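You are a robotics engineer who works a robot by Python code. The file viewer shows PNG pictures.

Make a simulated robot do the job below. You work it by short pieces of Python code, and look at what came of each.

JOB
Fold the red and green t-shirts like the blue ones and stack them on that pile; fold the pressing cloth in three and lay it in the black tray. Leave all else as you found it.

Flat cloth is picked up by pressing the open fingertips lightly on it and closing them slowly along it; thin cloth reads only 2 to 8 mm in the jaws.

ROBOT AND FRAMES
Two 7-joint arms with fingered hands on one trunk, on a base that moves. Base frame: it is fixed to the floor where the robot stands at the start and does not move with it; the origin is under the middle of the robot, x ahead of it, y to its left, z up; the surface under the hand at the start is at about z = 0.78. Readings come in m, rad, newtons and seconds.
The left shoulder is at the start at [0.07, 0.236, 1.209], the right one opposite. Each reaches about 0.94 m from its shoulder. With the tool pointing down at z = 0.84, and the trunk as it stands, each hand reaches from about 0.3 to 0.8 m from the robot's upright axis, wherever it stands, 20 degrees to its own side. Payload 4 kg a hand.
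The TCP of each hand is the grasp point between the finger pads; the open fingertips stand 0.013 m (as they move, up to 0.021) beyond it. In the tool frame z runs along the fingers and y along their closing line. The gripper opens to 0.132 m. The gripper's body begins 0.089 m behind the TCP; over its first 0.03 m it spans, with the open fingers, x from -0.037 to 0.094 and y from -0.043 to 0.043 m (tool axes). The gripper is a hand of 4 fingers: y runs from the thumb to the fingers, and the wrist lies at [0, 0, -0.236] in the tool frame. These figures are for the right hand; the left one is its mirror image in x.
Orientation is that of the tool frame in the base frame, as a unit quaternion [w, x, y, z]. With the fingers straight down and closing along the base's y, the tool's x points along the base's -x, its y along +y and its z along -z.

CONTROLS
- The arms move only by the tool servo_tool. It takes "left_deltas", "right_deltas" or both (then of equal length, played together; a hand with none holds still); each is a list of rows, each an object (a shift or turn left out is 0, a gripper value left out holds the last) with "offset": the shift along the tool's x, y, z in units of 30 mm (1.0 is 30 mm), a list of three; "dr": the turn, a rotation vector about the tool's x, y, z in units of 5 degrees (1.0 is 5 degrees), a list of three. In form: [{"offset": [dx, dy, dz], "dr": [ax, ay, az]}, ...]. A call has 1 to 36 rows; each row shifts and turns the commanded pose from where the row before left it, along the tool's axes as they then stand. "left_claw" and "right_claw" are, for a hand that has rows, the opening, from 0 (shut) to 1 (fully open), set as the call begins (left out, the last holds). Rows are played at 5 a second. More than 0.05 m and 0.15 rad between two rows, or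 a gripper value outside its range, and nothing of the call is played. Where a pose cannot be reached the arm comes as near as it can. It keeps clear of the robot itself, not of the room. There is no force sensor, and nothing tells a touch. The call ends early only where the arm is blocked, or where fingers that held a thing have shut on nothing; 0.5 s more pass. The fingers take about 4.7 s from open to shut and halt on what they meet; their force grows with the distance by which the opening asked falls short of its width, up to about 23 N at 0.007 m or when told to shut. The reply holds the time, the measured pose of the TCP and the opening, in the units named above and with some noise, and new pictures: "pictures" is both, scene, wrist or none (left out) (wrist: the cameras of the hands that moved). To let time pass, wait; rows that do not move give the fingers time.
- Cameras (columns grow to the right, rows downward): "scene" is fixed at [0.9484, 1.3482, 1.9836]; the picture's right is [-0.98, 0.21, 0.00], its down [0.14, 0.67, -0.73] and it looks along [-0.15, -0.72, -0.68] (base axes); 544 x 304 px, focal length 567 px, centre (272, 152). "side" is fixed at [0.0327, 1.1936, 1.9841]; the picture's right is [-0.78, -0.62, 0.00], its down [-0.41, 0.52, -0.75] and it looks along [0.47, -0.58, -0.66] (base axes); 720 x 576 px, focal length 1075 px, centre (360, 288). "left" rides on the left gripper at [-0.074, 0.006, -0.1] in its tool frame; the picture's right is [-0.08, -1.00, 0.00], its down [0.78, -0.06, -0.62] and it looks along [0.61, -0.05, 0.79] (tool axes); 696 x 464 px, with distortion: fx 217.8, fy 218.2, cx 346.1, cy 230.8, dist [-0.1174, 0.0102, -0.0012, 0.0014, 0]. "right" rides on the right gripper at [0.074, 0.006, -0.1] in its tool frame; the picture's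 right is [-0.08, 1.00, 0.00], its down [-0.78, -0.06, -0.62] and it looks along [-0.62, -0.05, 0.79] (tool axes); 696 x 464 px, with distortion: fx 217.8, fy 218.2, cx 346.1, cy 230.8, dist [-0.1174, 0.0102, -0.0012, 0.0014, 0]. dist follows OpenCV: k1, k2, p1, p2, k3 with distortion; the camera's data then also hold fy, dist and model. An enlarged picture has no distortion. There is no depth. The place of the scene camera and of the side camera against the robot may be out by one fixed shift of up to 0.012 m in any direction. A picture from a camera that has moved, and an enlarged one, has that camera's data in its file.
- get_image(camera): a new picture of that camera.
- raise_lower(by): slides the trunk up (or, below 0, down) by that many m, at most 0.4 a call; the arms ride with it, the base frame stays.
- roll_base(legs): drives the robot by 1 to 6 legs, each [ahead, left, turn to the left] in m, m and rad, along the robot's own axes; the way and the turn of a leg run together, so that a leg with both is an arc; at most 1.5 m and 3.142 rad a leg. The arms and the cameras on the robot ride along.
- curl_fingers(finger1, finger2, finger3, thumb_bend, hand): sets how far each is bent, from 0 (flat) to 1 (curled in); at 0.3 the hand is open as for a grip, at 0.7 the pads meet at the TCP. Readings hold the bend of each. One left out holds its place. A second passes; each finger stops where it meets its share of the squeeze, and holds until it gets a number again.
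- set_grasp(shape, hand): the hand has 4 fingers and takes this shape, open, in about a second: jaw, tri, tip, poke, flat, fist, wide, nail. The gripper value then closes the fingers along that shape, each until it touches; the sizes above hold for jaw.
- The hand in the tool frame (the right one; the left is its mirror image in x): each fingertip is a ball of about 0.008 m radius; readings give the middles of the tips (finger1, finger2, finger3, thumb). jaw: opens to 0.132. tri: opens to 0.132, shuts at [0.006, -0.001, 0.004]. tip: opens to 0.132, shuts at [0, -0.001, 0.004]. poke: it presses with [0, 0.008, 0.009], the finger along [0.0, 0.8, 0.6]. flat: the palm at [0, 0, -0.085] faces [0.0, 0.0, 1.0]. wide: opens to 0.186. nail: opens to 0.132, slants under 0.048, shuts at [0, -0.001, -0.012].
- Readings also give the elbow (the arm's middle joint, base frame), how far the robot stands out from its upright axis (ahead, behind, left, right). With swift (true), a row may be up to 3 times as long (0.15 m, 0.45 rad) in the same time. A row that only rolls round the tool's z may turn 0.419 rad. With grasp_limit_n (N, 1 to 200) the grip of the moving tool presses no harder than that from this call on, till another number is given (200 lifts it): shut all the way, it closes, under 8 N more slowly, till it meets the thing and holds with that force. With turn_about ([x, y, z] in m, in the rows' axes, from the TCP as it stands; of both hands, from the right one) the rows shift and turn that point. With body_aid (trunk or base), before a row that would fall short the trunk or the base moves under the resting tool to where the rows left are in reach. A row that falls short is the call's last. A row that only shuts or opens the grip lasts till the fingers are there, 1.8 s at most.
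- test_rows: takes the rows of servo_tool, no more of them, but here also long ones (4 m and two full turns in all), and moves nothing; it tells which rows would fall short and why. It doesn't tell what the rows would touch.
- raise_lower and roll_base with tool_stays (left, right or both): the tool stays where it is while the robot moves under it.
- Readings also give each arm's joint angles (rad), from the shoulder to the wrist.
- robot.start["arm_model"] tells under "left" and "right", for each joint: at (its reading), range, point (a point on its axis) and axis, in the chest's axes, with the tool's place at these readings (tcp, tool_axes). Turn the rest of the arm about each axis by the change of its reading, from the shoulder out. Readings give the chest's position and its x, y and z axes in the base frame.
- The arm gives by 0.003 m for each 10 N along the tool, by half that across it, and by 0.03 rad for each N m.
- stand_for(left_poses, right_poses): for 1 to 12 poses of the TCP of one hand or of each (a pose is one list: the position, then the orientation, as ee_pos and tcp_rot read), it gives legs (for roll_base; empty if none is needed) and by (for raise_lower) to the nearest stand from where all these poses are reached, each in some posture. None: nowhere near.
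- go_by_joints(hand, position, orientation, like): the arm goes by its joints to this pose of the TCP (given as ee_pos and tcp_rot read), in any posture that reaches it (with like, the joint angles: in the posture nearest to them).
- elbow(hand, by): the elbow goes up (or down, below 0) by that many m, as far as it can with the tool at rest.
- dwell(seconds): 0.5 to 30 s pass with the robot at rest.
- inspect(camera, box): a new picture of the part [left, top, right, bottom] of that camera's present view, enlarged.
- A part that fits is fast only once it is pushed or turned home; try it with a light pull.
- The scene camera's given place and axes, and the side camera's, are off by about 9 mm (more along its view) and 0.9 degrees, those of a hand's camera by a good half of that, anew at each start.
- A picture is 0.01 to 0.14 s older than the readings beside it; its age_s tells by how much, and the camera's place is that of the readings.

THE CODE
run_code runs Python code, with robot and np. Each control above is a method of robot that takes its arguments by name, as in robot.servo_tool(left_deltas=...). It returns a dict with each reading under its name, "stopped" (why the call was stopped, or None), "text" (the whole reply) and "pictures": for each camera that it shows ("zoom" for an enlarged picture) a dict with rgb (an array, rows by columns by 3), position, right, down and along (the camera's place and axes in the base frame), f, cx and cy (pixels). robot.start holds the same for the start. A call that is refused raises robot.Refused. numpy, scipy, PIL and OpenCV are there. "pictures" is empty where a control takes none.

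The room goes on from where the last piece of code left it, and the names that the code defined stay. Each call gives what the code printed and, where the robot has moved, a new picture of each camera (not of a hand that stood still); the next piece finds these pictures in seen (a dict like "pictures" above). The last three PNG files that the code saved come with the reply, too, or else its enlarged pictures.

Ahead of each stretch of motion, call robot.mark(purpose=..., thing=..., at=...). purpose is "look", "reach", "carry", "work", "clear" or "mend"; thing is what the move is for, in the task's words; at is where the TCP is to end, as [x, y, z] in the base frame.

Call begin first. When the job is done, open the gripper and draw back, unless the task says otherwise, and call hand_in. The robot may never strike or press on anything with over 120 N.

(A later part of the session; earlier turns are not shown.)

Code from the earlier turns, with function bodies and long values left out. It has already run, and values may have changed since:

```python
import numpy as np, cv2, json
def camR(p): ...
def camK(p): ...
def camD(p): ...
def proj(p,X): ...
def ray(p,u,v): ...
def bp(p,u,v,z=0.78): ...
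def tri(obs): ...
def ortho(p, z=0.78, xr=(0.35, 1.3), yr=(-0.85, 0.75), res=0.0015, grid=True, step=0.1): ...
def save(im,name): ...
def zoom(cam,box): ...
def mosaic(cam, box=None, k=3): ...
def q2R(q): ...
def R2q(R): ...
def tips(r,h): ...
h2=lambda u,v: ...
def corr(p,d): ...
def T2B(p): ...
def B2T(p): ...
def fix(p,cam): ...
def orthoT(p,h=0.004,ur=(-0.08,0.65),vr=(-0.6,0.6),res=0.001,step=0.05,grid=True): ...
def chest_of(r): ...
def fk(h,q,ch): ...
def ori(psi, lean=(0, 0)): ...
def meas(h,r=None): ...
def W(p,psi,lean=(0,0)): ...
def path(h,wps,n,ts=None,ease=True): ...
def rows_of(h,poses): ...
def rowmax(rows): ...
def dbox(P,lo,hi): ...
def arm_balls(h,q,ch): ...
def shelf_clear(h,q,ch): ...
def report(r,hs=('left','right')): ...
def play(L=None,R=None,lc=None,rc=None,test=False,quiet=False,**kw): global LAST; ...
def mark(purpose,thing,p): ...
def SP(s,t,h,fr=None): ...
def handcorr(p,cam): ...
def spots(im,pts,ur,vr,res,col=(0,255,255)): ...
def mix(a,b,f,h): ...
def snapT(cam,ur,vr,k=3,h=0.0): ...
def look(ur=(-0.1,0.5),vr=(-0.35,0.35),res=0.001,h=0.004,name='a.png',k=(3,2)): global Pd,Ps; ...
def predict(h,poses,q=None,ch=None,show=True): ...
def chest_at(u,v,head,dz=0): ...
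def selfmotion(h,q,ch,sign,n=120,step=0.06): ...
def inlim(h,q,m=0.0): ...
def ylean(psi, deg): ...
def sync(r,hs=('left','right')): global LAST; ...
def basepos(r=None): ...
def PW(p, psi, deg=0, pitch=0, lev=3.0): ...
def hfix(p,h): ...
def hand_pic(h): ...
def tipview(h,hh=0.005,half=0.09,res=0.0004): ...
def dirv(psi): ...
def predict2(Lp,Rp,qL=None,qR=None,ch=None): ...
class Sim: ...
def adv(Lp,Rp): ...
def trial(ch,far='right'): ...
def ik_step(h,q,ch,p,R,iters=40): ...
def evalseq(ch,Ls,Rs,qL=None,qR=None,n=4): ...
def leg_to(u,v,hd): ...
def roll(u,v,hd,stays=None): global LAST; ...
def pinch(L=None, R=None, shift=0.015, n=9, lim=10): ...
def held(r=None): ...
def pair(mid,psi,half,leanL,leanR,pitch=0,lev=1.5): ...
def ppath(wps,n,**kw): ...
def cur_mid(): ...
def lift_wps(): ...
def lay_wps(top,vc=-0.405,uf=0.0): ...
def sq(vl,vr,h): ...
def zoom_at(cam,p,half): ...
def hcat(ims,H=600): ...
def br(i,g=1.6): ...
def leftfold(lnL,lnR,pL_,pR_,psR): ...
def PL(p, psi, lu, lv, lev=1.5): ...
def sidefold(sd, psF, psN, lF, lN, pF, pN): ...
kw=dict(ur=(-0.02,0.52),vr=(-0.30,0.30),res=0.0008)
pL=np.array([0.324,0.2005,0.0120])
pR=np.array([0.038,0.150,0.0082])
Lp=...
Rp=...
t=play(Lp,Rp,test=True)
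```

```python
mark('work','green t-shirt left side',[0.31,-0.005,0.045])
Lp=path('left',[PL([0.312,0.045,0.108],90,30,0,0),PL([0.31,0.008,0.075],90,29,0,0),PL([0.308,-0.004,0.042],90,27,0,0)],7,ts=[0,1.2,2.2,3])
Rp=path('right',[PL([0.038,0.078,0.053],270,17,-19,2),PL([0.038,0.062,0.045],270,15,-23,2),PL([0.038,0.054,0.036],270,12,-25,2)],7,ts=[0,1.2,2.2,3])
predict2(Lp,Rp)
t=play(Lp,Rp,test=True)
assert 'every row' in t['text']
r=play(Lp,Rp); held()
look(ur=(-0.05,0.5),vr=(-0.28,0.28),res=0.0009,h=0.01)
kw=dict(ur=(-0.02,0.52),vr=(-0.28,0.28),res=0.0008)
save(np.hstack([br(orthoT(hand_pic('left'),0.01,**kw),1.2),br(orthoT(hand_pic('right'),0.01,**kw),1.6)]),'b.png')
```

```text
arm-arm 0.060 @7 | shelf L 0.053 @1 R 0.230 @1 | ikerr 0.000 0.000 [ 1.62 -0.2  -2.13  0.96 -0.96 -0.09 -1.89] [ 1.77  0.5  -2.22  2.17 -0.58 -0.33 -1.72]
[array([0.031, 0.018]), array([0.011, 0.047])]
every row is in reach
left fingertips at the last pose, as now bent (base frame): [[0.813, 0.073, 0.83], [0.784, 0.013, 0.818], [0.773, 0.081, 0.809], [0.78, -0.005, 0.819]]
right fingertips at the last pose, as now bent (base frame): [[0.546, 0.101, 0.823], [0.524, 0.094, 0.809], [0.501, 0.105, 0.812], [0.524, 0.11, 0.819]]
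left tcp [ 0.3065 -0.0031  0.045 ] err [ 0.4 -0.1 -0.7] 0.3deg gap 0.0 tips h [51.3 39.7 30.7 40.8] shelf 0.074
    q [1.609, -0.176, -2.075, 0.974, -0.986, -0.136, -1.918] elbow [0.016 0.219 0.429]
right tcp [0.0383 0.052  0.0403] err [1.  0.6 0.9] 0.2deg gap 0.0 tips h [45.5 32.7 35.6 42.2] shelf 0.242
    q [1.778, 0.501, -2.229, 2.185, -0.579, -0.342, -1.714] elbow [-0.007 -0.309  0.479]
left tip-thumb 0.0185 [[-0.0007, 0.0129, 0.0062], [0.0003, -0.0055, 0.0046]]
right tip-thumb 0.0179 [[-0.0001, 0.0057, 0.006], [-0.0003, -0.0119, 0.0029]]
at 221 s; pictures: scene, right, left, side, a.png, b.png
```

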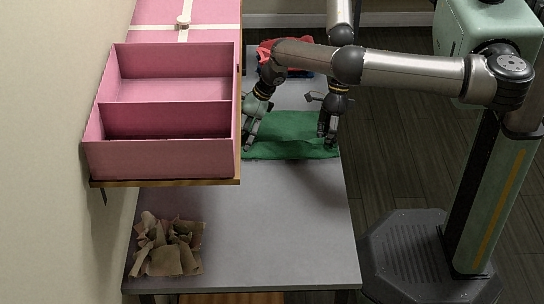

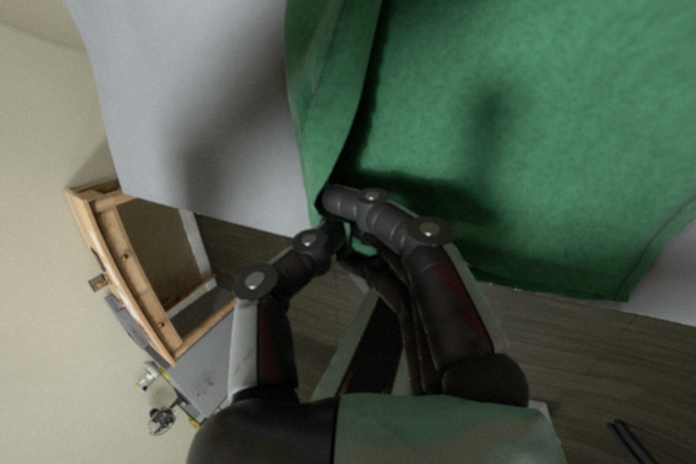

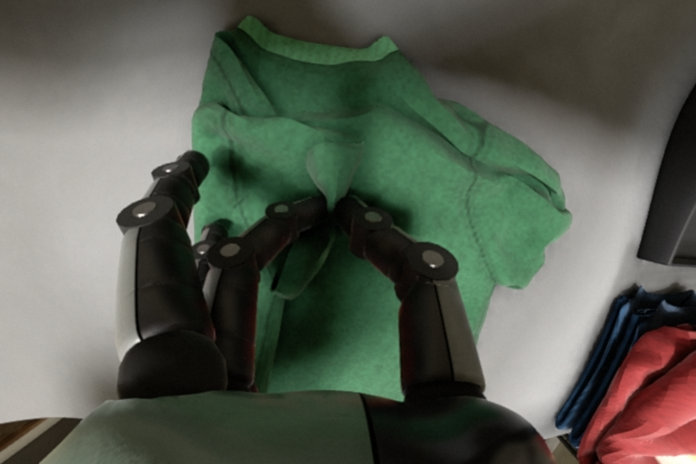

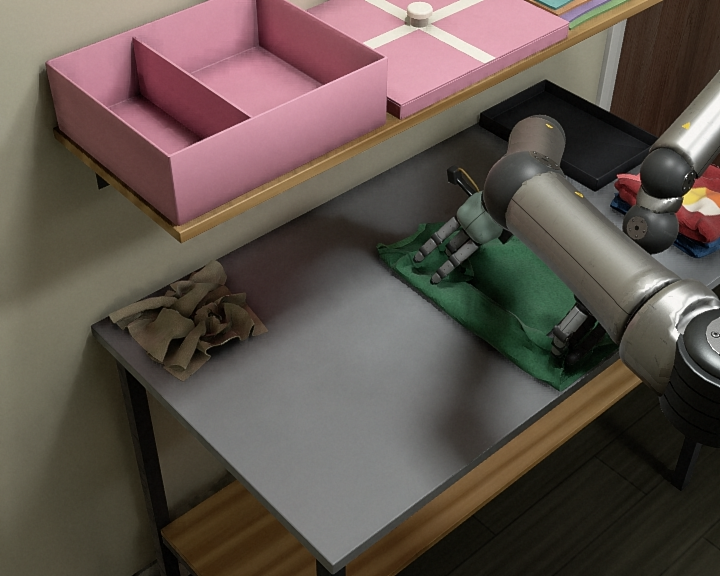

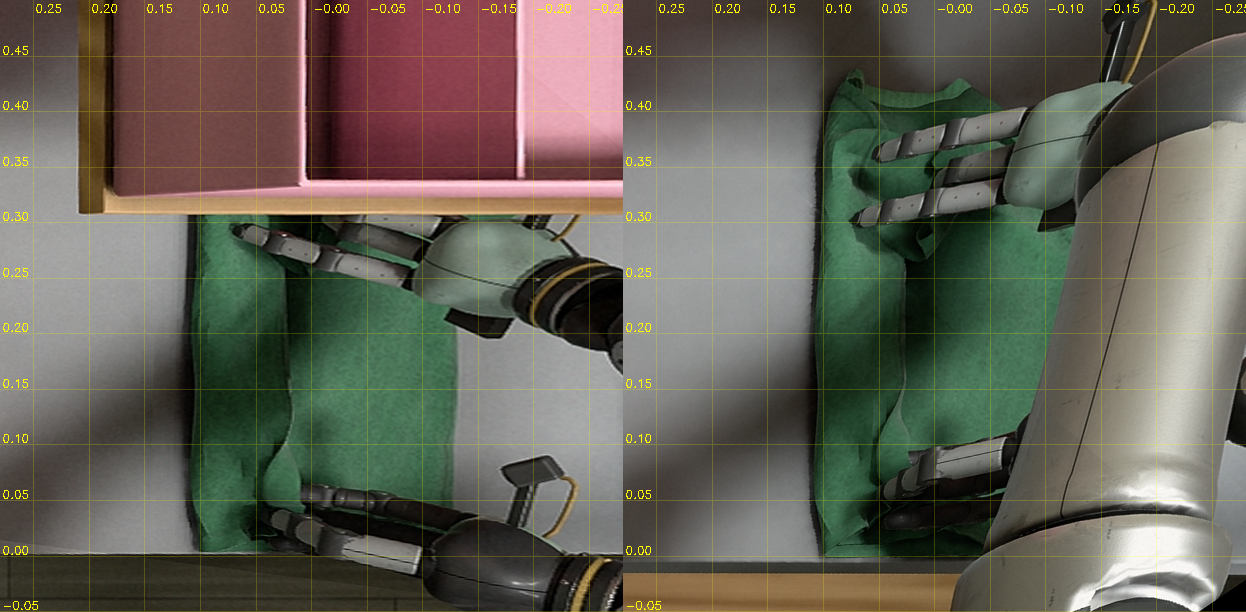

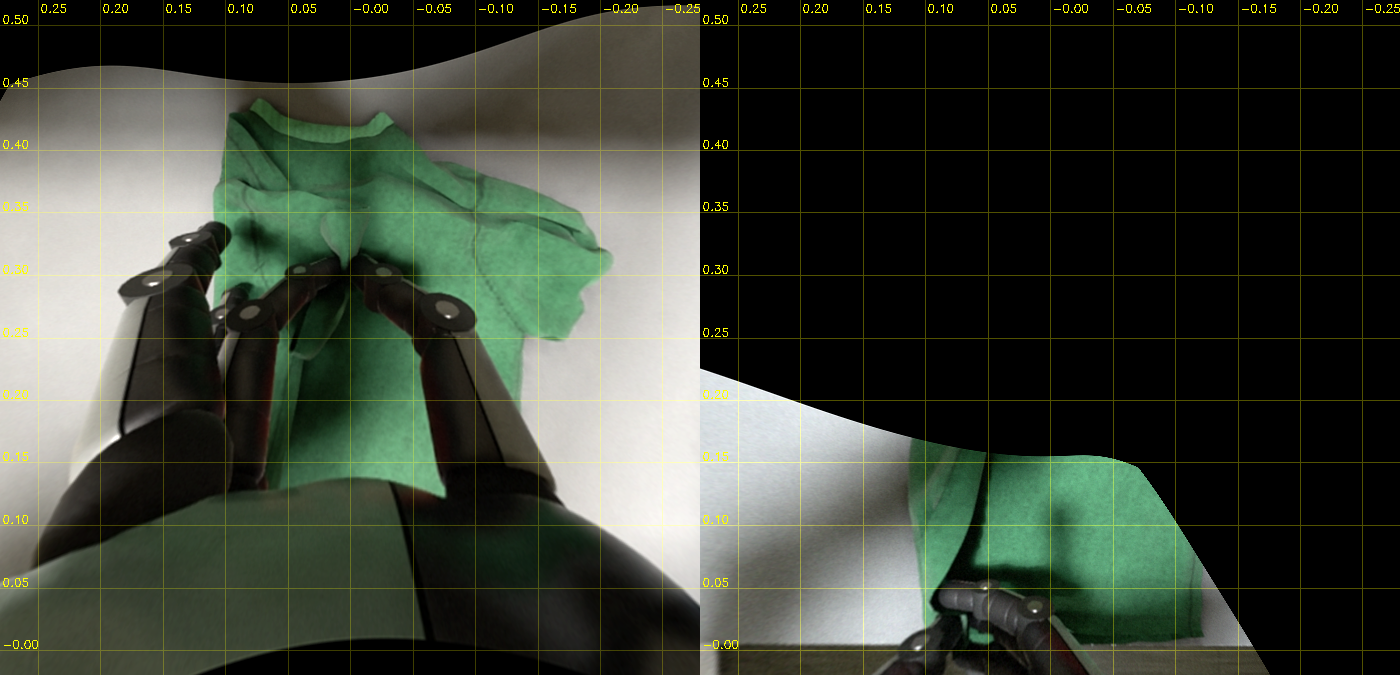

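```python
mark('clear','green t-shirt left side',[0.28,0.0,0.11])
Lp=path('left',[PL([0.308,-0.008,0.043],90,27,0,0),PL([0.306,-0.018,0.052],90,27,0,0),PL([0.285,-0.015,0.095],90,26,2,0),PL([0.22,0.02,0.125],92,20,4,0)],13,ts=[0,4,7,10,13],ease=False)
Rp=path('right',[PL([0.038,0.048,0.038],270,12,-22,2),PL([0.038,0.034,0.046],270,12,-18,2),PL([0.04,0.012,0.085],270,12,-12,2),PL([0.06,-0.07,0.125],270,12,-8,2)],13,ts=[0,4,7,10,13],ease=False)
predict2(Lp,Rp)
t=play(Lp,Rp,test=True)
assert 'every row' in t['text']
r=play(Lp,Rp,lc=0.036,rc=0.036)
look(ur=(-0.05,0.5),vr=(-0.28,0.28),res=0.0009,h=0.01)
kw=dict(ur=(-0.02,0.52),vr=(-0.28,0.28),res=0.0008)
save(np.hstack([br(orthoT(hand_pic('left'),0.01,**kw),1.2),br(orthoT(hand_pic('right'),0.01,**kw),1.6)]),'b.png')
```

```text
arm-arm 0.029 @11 | shelf L 0.072 @1 R 0.184 @13 | ikerr 0.000 0.000 [ 1.78  0.06 -1.89  1.46 -1.17 -0.1  -1.71] [ 2.13  0.61 -2.24  2.28 -0.93 -0.07 -1.59]
[array([0.033, 0.037]), array([0.039, 0.035])]
every row is in reach
left fingertips at the last pose, as now bent (base frame): [[0.731, 0.112, 0.905], [0.7, 0.051, 0.9], [0.688, 0.118, 0.889], [0.697, 0.033, 0.902]]
right fingertips at the last pose, as now bent (base frame): [[0.548, -0.024, 0.911], [0.525, -0.033, 0.9], [0.503, -0.02, 0.901], [0.527, -0.015, 0.905]]
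left tcp [0.2191 0.0213 0.1294] err [0.5 0.1 0.5] 0.3deg gap 0.0368 tips h [142.  122.7 122.8 127.5] shelf 0.081
    q [1.784, 0.066, -1.885, 1.475, -1.171, -0.103, -1.703] elbow [0.021 0.301 0.497]
right tcp [ 0.0591 -0.0711  0.1297] err [-0.   0.3  0.7] 0.1deg gap 0.0364 tips h [127.4 122.6 117.8 129.3] shelf 0.186
    q [2.089, 0.644, -2.182, 2.29, -0.988, -0.082, -1.6] elbow [-0.057 -0.352  0.562]
at 225 s; pictures: scene, right, left, side, a.png, b.png
```

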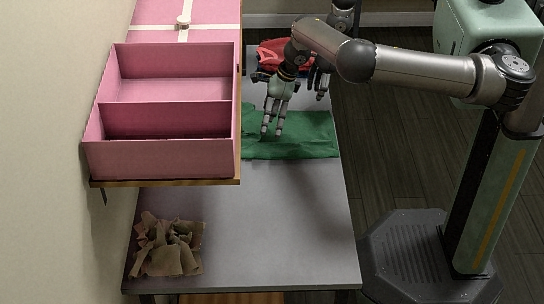

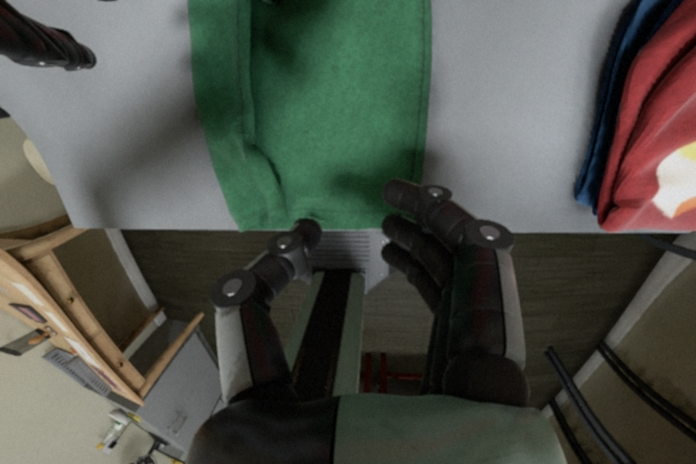

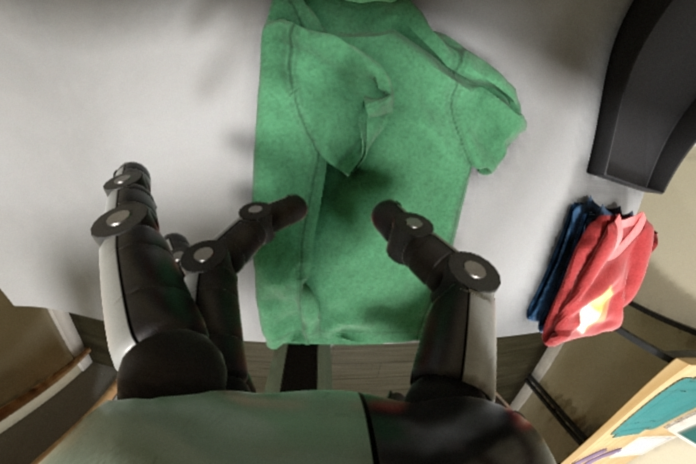

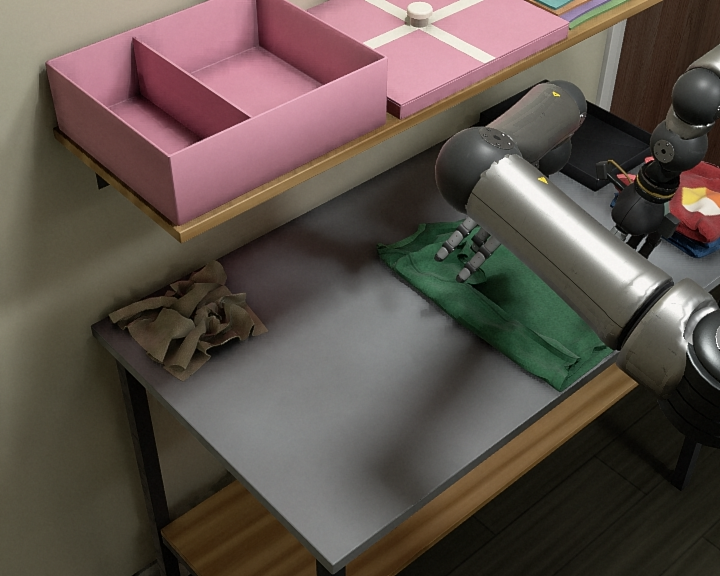

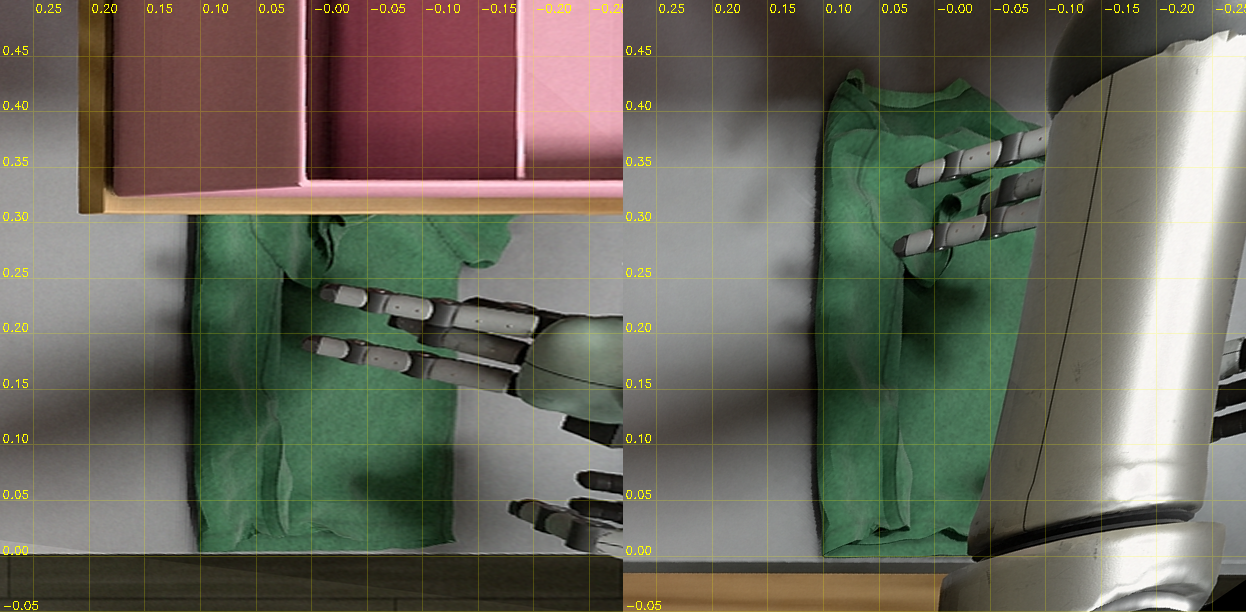

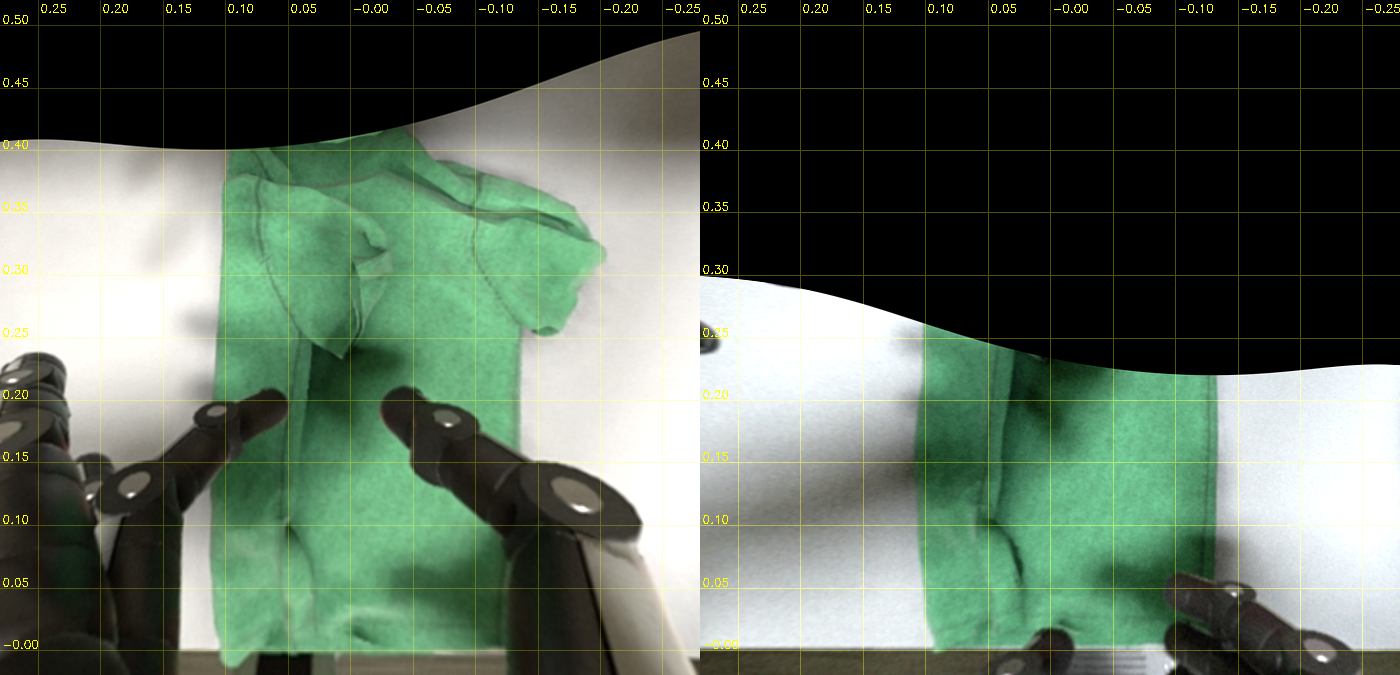

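```python
mark('reach','green t-shirt right sleeve and hem corner',[0.30,-0.19,0.07])
Lp=path('left',[PL([0.14,0.05,0.12],90,13,6,0),PL([0.055,0.03,0.10],90,6,4,0)],9)
Rp=path('right',[PL([0.15,-0.115,0.125],268,15,-6,0),PL([0.26,-0.095,0.115],262,24,-3,0)],9)
predict2(Lp,Rp)
t=play(Lp,Rp,test=True)
assert 'every row' in t['text']
r=play(Lp,Rp,quiet=True)
roll(-0.39,-0.04,0)
LAST=robot.set_grasp(shape='tip',hand='right')
LAST=robot.set_grasp(shape='jaw',hand='left')
Lp=path('left',[PL([0.038,-0.108,0.055],90,4,0,2)],10)
Rp=path('right',[PL([0.305,-0.185,0.068],258,25,-1,0)],10)
predict2(Lp,Rp)
t=play(Lp,Rp,test=True)
assert 'every row' in t['text']
r=play(Lp,Rp,lc=0.043,rc=0.046)
save(np.hstack([br(tipview('left',0.005,0.12,0.0005),1.3),br(tipview('right',0.010,0.12,0.0005),1.6)]),'a.png')
save(br(robot.inspect(camera='right',box=[150,80,450,320])['pictures']['zoom']['rgb'],1.8),'b.png')
```

```text
arm-arm 0.069 @1 | shelf L 0.085 @1 R 0.083 @9 | ikerr 0.000 0.000 [ 1.74  0.15 -1.81  1.87 -1.26 -0.02 -1.43] [ 1.95  0.47 -2.23  1.7  -0.91 -0.12 -1.8 ]
[array([0.026, 0.04 ]), array([0.033, 0.056])]
every row is in reach
left fingertips at the last pose, as now bent (base frame): [[0.575, 0.172, 0.888], [0.541, 0.1, 0.874], [0.529, 0.176, 0.881], [0.532, 0.047, 0.879]]
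right fingertips at the last pose, as now bent (base frame): [[0.732, -0.115, 0.901], [0.712, -0.109, 0.892], [0.692, -0.103, 0.882], [0.726, -0.057, 0.896]]
base [-0.3906 -0.0408  0.2346]
left tcp [ 0.0572 -0.0785  0.1041] err [0. 0. 0.] 0.0deg gap 0.0368 tips h [111.8  97.  103.5 101.8] shelf 0.195
    q [1.785, 0.136, -1.855, 1.887, -1.211, 0.007, -1.403] elbow [0.023 0.215 0.499]
right tcp [ 0.2603 -0.2047  0.1196] err [0. 0. 0.] 0.0deg gap 0.0364 tips h [123.4 114.3 104.9 117.8] shelf 0.081
    q [1.923, 0.497, -2.168, 1.714, -0.958, -0.15, -1.824] elbow [-0.013 -0.416  0.527]
arm-arm 0.059 @10 | shelf L 0.195 @1 R 0.058 @10 | ikerr 0.000 0.000 [ 1.71 -0.06 -1.92  1.72 -1.25  0.03 -1.38] [ 1.79  0.32 -2.19  1.44 -0.94 -0.15 -1.8 ]
[array([0.007, 0.014]), array([0.008, 0.012])]
every row is in reach
left fingertips at the last pose, as now bent (base frame): [[0.532, 0.011, 0.836], [0.509, 0.013, 0.833], [0.487, 0.019, 0.832], [0.486, -0.131, 0.829]]
right fingertips at the last pose, as now bent (base frame): [[0.725, -0.282, 0.87], [0.724, -0.249, 0.843], [0.69, -0.263, 0.846], [0.775, -0.11, 0.847]]
left tcp [ 0.0377 -0.1068  0.059 ] err [-0.   0.3 -0.2] 0.3deg gap 0.0422 tips h [56.1 54.8 53.5 55. ] shelf 0.216
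    q [1.761, -0.073, -1.96, 1.744, -1.19, 0.052, -1.342] elbow [0.021 0.143 0.486]
right tcp [ 0.3031 -0.1853  0.0721] err [0.1 0.4 0.3] 0.1deg gap 0.0462 tips h [91.7 66.7 69.7 69.5] shelf 0.060
    q [1.791, 0.328, -2.182, 1.456, -0.942, -0.159, -1.794] elbow [ 0.015 -0.36   0.489]
at 233 s; pictures: scene, right, left, side, a.png, b.png
```

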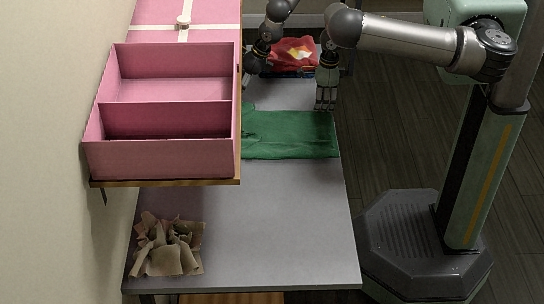

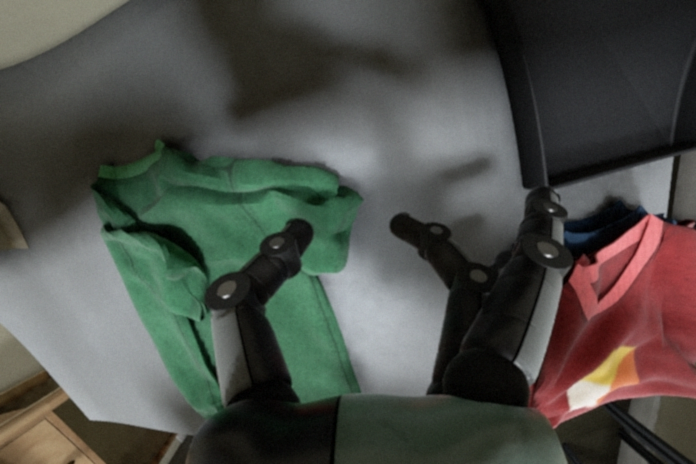

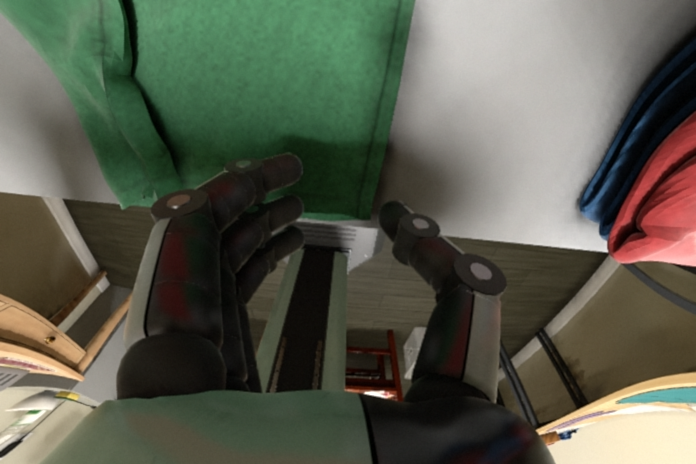

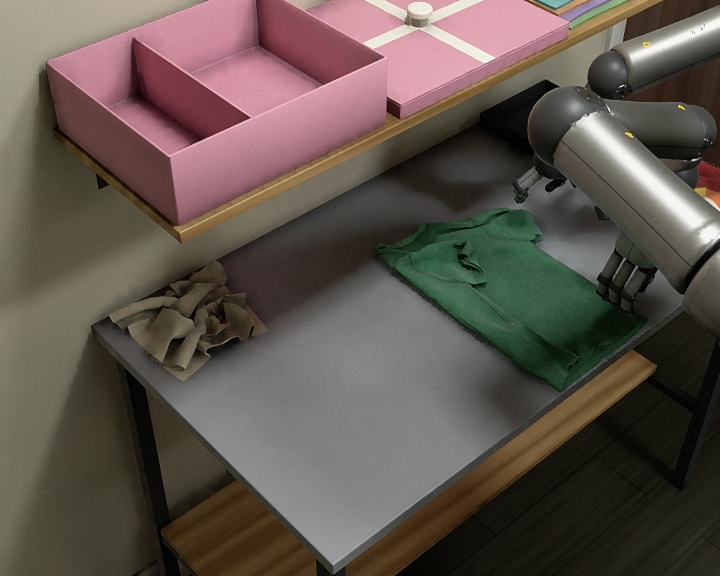

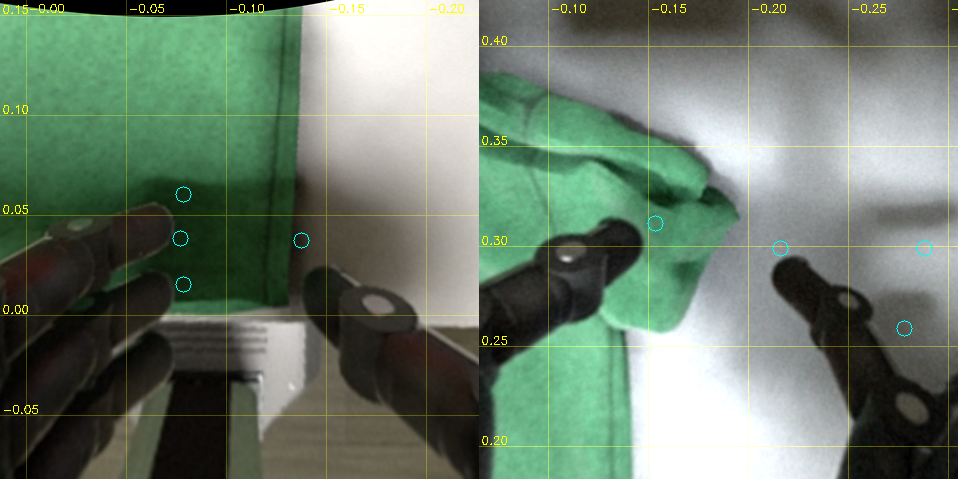

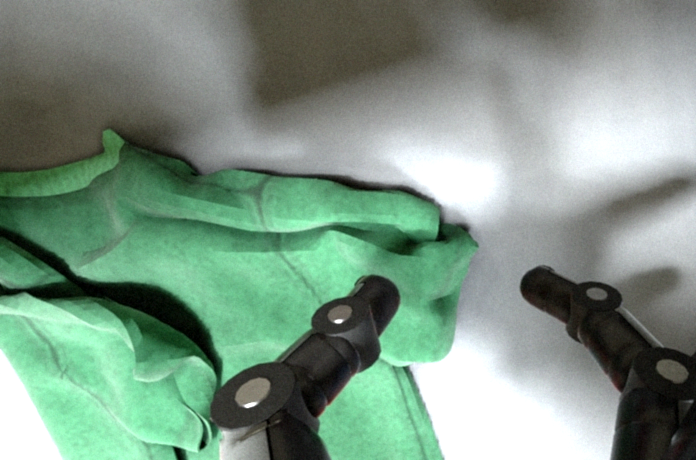

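```python
pL=np.array([0.036,-0.1175,0.0112]); pR=np.array([0.317,-0.178,0.0105])
mark('reach','green t-shirt right sleeve and hem corner',pR)
Lp=path('left',[PW(pL+[0,0,0.025],90,-3,0,4.5),PW(pL,90,-3,0,4.5)],6)
Rp=path('right',[PW(pR+[-0.002,0,0.025],258,26,0,-6),PW(pR,258,26,0,-6)],6)
predict2(Lp,Rp)
r=play(Lp,Rp)
save(np.hstack([br(tipview('left',0.005),1.3),br(tipview('right',0.008),1.6)]),'a.png')
```

```text
arm-arm 0.055 @3 | shelf L 0.214 @6 R 0.057 @2 | ikerr 0.000 0.000 [ 1.68 -0.16 -2.03  1.6  -1.17  0.06 -1.39] [ 1.67  0.33 -2.21  1.37 -0.75 -0.2  -1.89]
left tcp [ 0.0358 -0.1179  0.0198] err [ 0.1 -1.1  4.3] 0.8deg gap 0.0432 tips h [18.  16.6 15.6 15. ] shelf 0.217
    q [1.689, -0.155, -2.018, 1.616, -1.175, 0.056, -1.381] elbow [0.018 0.116 0.457]
right tcp [ 0.3153 -0.1786  0.018 ] err [0.3 0.5 3.8] 0.4deg gap 0.0466 tips h [29.9 10.5  8.1 17.7] shelf 0.067
    q [1.651, 0.356, -2.154, 1.375, -0.798, -0.229, -1.915] elbow [ 0.017 -0.369  0.441]
at 235 s; pictures: scene, right, left, side, a.png
```

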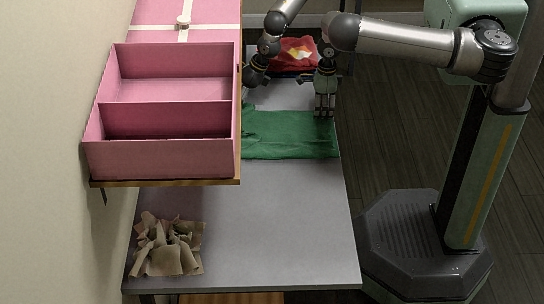

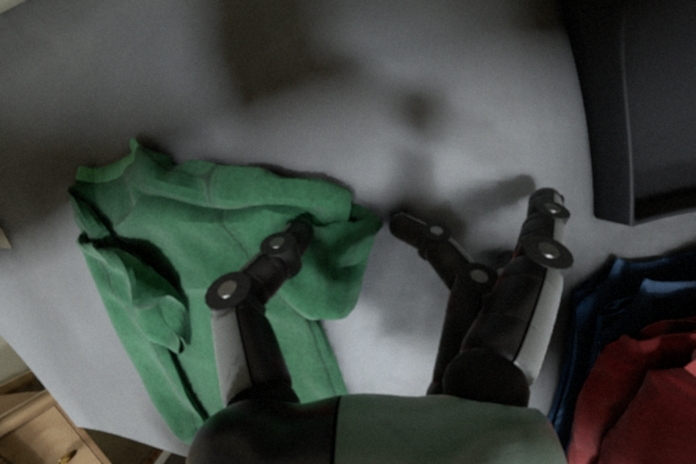

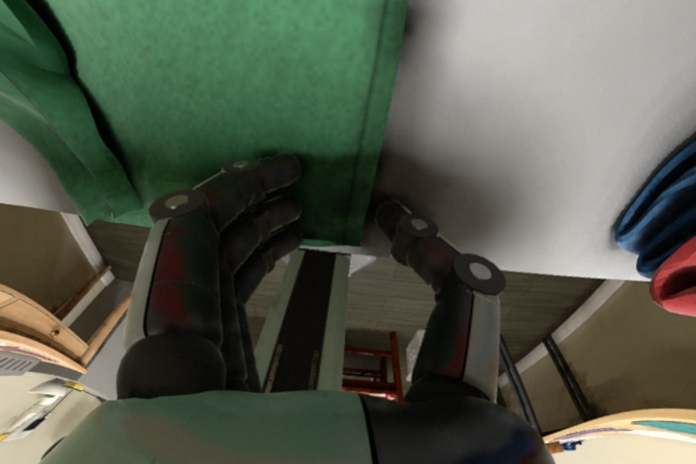

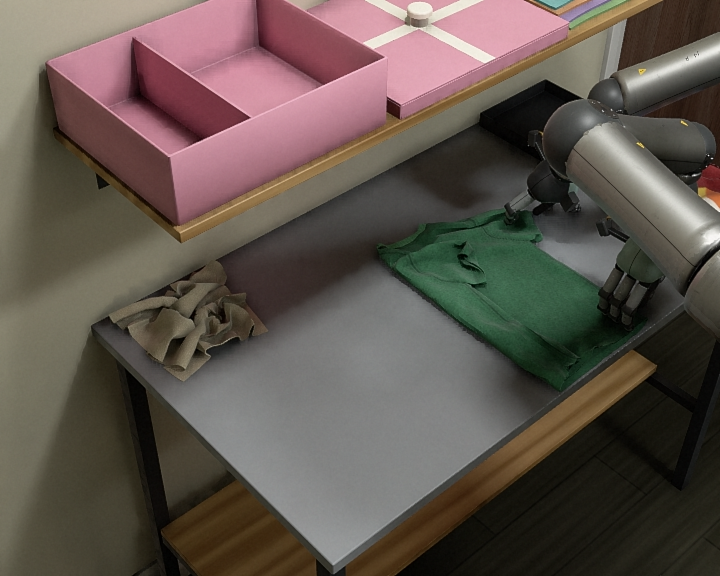

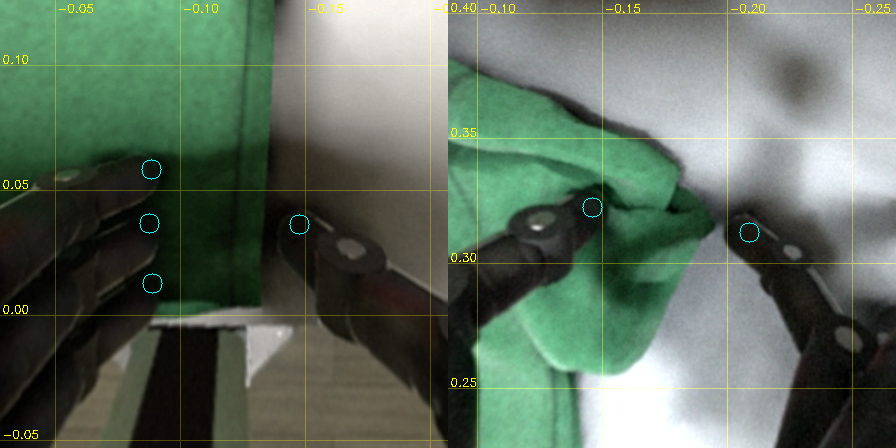

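```python
mark('work','green t-shirt right side',pR)
pinch(L=(pL+[0,0,0.0003],90,-3,4,0.010),R=(pR+[0,0,0.001],258,26,-3,-0.004),n=10,lim=14)
mark('work','green t-shirt right side',[0.315,-0.07,0.115])
Lp=path('left',[PL([0.036,-0.106,0.026],90,7,3,2),PL([0.036,-0.097,0.042],90,12,8,2),PL([0.036,-0.078,0.049],90,16,14,2)],8,ts=[0,1,2,3])
Rp=path('right',[PL([0.316,-0.172,0.052],260,27,-2,0),PL([0.315,-0.138,0.096],264,29,-1,0),PL([0.314,-0.075,0.115],268,30,0,0)],8,ts=[0,1,2,3])
predict2(Lp,Rp)
t=play(Lp,Rp,test=True)
assert 'every row' in t['text']
r=play(Lp,Rp); held()
kw=dict(ur=(-0.02,0.52),vr=(-0.22,0.22),res=0.0008)
Pd=snapT('side',kw['ur'],kw['vr'],2)
save(np.hstack([br(orthoT(Pd,0.01,**kw),1.3),br(orthoT(hand_pic('left'),0.01,**kw),1.2),br(orthoT(hand_pic('right'),0.01,**kw),1.6)]),'b.png')
```

```text
left tcp [ 0.036  -0.1086  0.0207] err [ 0.3 -1.8  4.9] 0.5deg gap 0.0 tips h [15.6 15.4 14.5 14.8] shelf 0.215
    q [1.695, -0.126, -2.018, 1.648, -1.171, 0.051, -1.382] elbow [0.021 0.126 0.459]
right tcp [ 0.3157 -0.1739  0.0176] err [-0.1  1.   2.4] 0.3deg gap 0.0 tips h [32.2 11.2 10.  13.3] shelf 0.063
    q [1.649, 0.309, -2.152, 1.342, -0.853, -0.232, -1.88] elbow [ 0.021 -0.353  0.44 ]
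left tip-thumb 0.0186 [[-0.0002, 0.0037, 0.0056], [0.0003, -0.0149, 0.005]]
right tip-thumb 0.0189 [[-0.0006, 0.0108, 0.0063], [0.0, -0.0081, 0.0052]]
arm-arm 0.058 @1 | shelf L 0.210 @5 R 0.056 @7 | ikerr 0.000 0.000 [ 1.74  0.18 -2.03  2.09 -0.98 -0.38 -1.35] [ 1.8   0.14 -2.07  1.37 -1.01 -0.19 -1.85]
[array([0.009, 0.064]), array([0.03 , 0.037])]
every row is in reach
left fingertips at the last pose, as now bent (base frame): [[0.523, -0.032, 0.83], [0.501, -0.026, 0.823], [0.479, -0.025, 0.818], [0.497, -0.044, 0.828]]
right fingertips at the last pose, as now bent (base frame): [[0.769, -0.172, 0.916], [0.774, -0.084, 0.892], [0.731, -0.164, 0.892], [0.777, -0.065, 0.893]]
left tcp [ 0.0345 -0.0752  0.0528] err [-0.5  1.   0.1] 0.3deg gap 0.0 tips h [57.8 45.2 45.9 52.5] shelf 0.210
    q [1.745, 0.178, -2.021, 2.098, -0.991, -0.377, -1.335] elbow [0.024 0.232 0.477]
right tcp [ 0.3124 -0.0758  0.1189] err [0.5 0.1 0.3] 0.3deg gap 0.0 tips h [127.5 113.2 104.5 114.4] shelf 0.057
    q [1.803, 0.152, -2.056, 1.391, -1.025, -0.201, -1.85] elbow [ 0.023 -0.298  0.496]
left tip-thumb 0.0166 [[-0.0002, 0.0057, 0.0069], [0.0001, -0.0103, 0.0025]]
right tip-thumb 0.0189 [[-0.0006, 0.0108, 0.0063], [0.0, -0.0081, 0.0052]]
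at 241 s; pictures: scene, right, left, side, b.png
```

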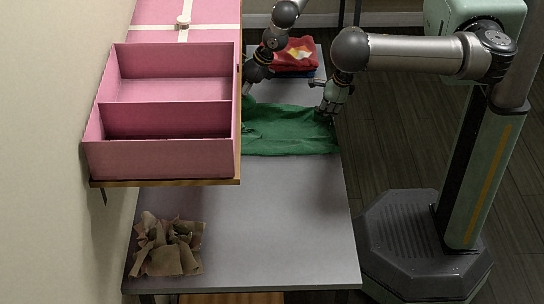

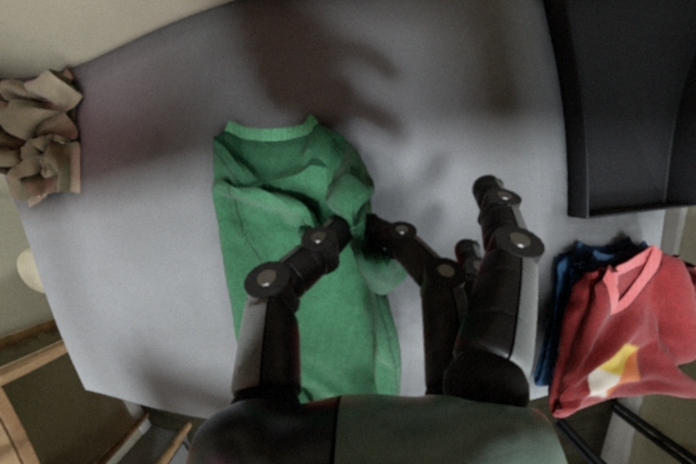

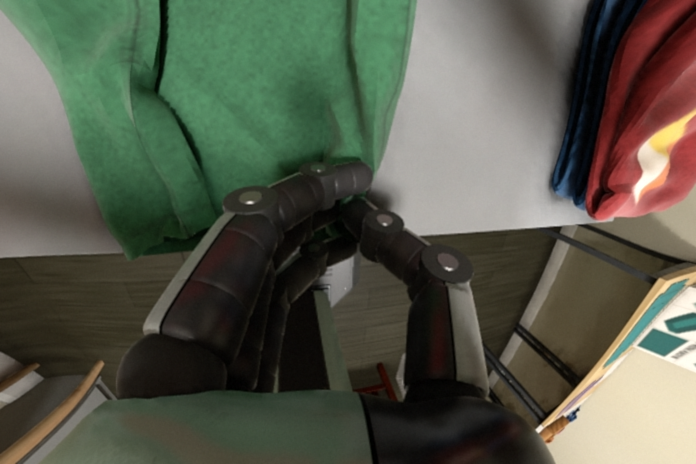

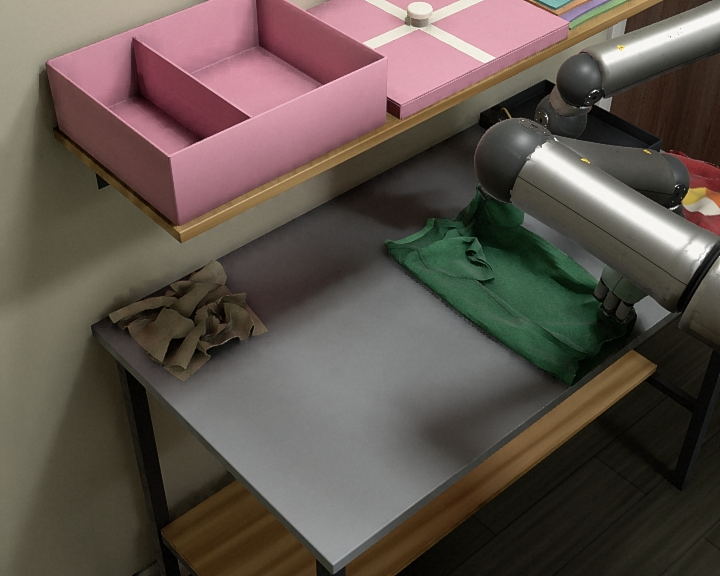

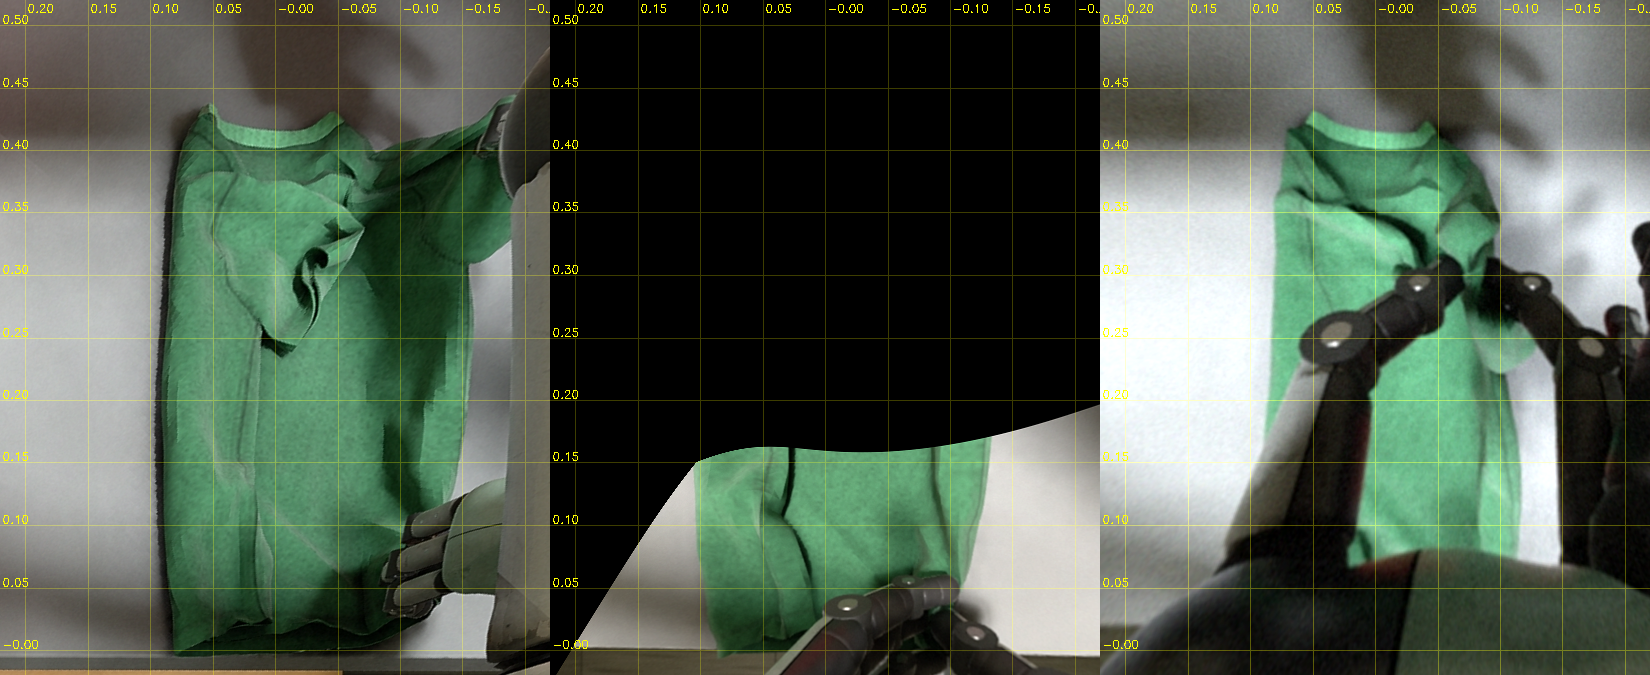

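```python
mark('work','green t-shirt right side',[0.31,0.018,0.05])
Lp=path('left',[PL([0.036,-0.060,0.048],90,17,19,2),PL([0.036,-0.047,0.042],90,15,23,2),PL([0.036,-0.041,0.037],90,12,25,2)],7,ts=[0,1.2,2.2,3])
Rp=path('right',[PL([0.313,-0.025,0.106],270,30,0,0),PL([0.312,0.008,0.078],270,29,0,0),PL([0.311,0.018,0.050],270,27,0,0)],7,ts=[0,1.2,2.2,3])
predict2(Lp,Rp)
t=play(Lp,Rp,test=True)
assert 'every row' in t['text']
r=play(Lp,Rp); held()
def tri3(kw,h=0.01,name='b.png',k=2):
    global Pd
    Pd=snapT('side',kw['ur'],kw['vr'],k)
    save(np.hstack([br(orthoT(Pd,h,**kw),1.3),br(orthoT(hand_pic('left'),h,**kw),1.2),br(orthoT(hand_pic('right'),h,**kw),1.6)]),name)
tri3(kw)
```

```text
arm-arm 0.065 @7 | shelf L 0.210 @1 R 0.056 @1 | ikerr 0.000 0.000 [ 1.67  0.5  -2.09  2.16 -0.7  -0.36 -1.71] [ 1.64 -0.13 -2.09  1.03 -0.98 -0.12 -1.91]
[array([0.009, 0.047]), array([0.027, 0.018])]
every row is in reach
left fingertips at the last pose, as now bent (base frame): [[0.527, -0.002, 0.823], [0.508, 0.011, 0.809], [0.483, 0.007, 0.813], [0.504, -0.002, 0.819]]
right fingertips at the last pose, as now bent (base frame): [[0.795, -0.06, 0.839], [0.787, 0.008, 0.827], [0.754, -0.053, 0.819], [0.789, 0.027, 0.828]]
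left tcp [ 0.0355 -0.037   0.0401] err [ 0.2  1.4 -0.3] 0.2deg gap 0.0 tips h [44.9 31.7 35.7 41.8] shelf 0.233
    q [1.677, 0.496, -2.098, 2.166, -0.691, -0.372, -1.705] elbow [-0.002  0.339  0.452]
right tcp [0.3101 0.0182 0.0545] err [1.  1.2 0.8] 0.3deg gap 0.0 tips h [61.6 48.7 40.9 49.9] shelf 0.070
    q [1.644, -0.122, -2.084, 1.052, -0.984, -0.14, -1.902] elbow [ 0.023 -0.204  0.442]
left tip-thumb 0.0166 [[-0.0002, 0.0057, 0.0069], [0.0001, -0.0103, 0.0025]]
right tip-thumb 0.0189 [[-0.0006, 0.0108, 0.0063], [0.0, -0.0081, 0.0052]]
at 243 s; pictures: scene, right, left, side, b.png
```

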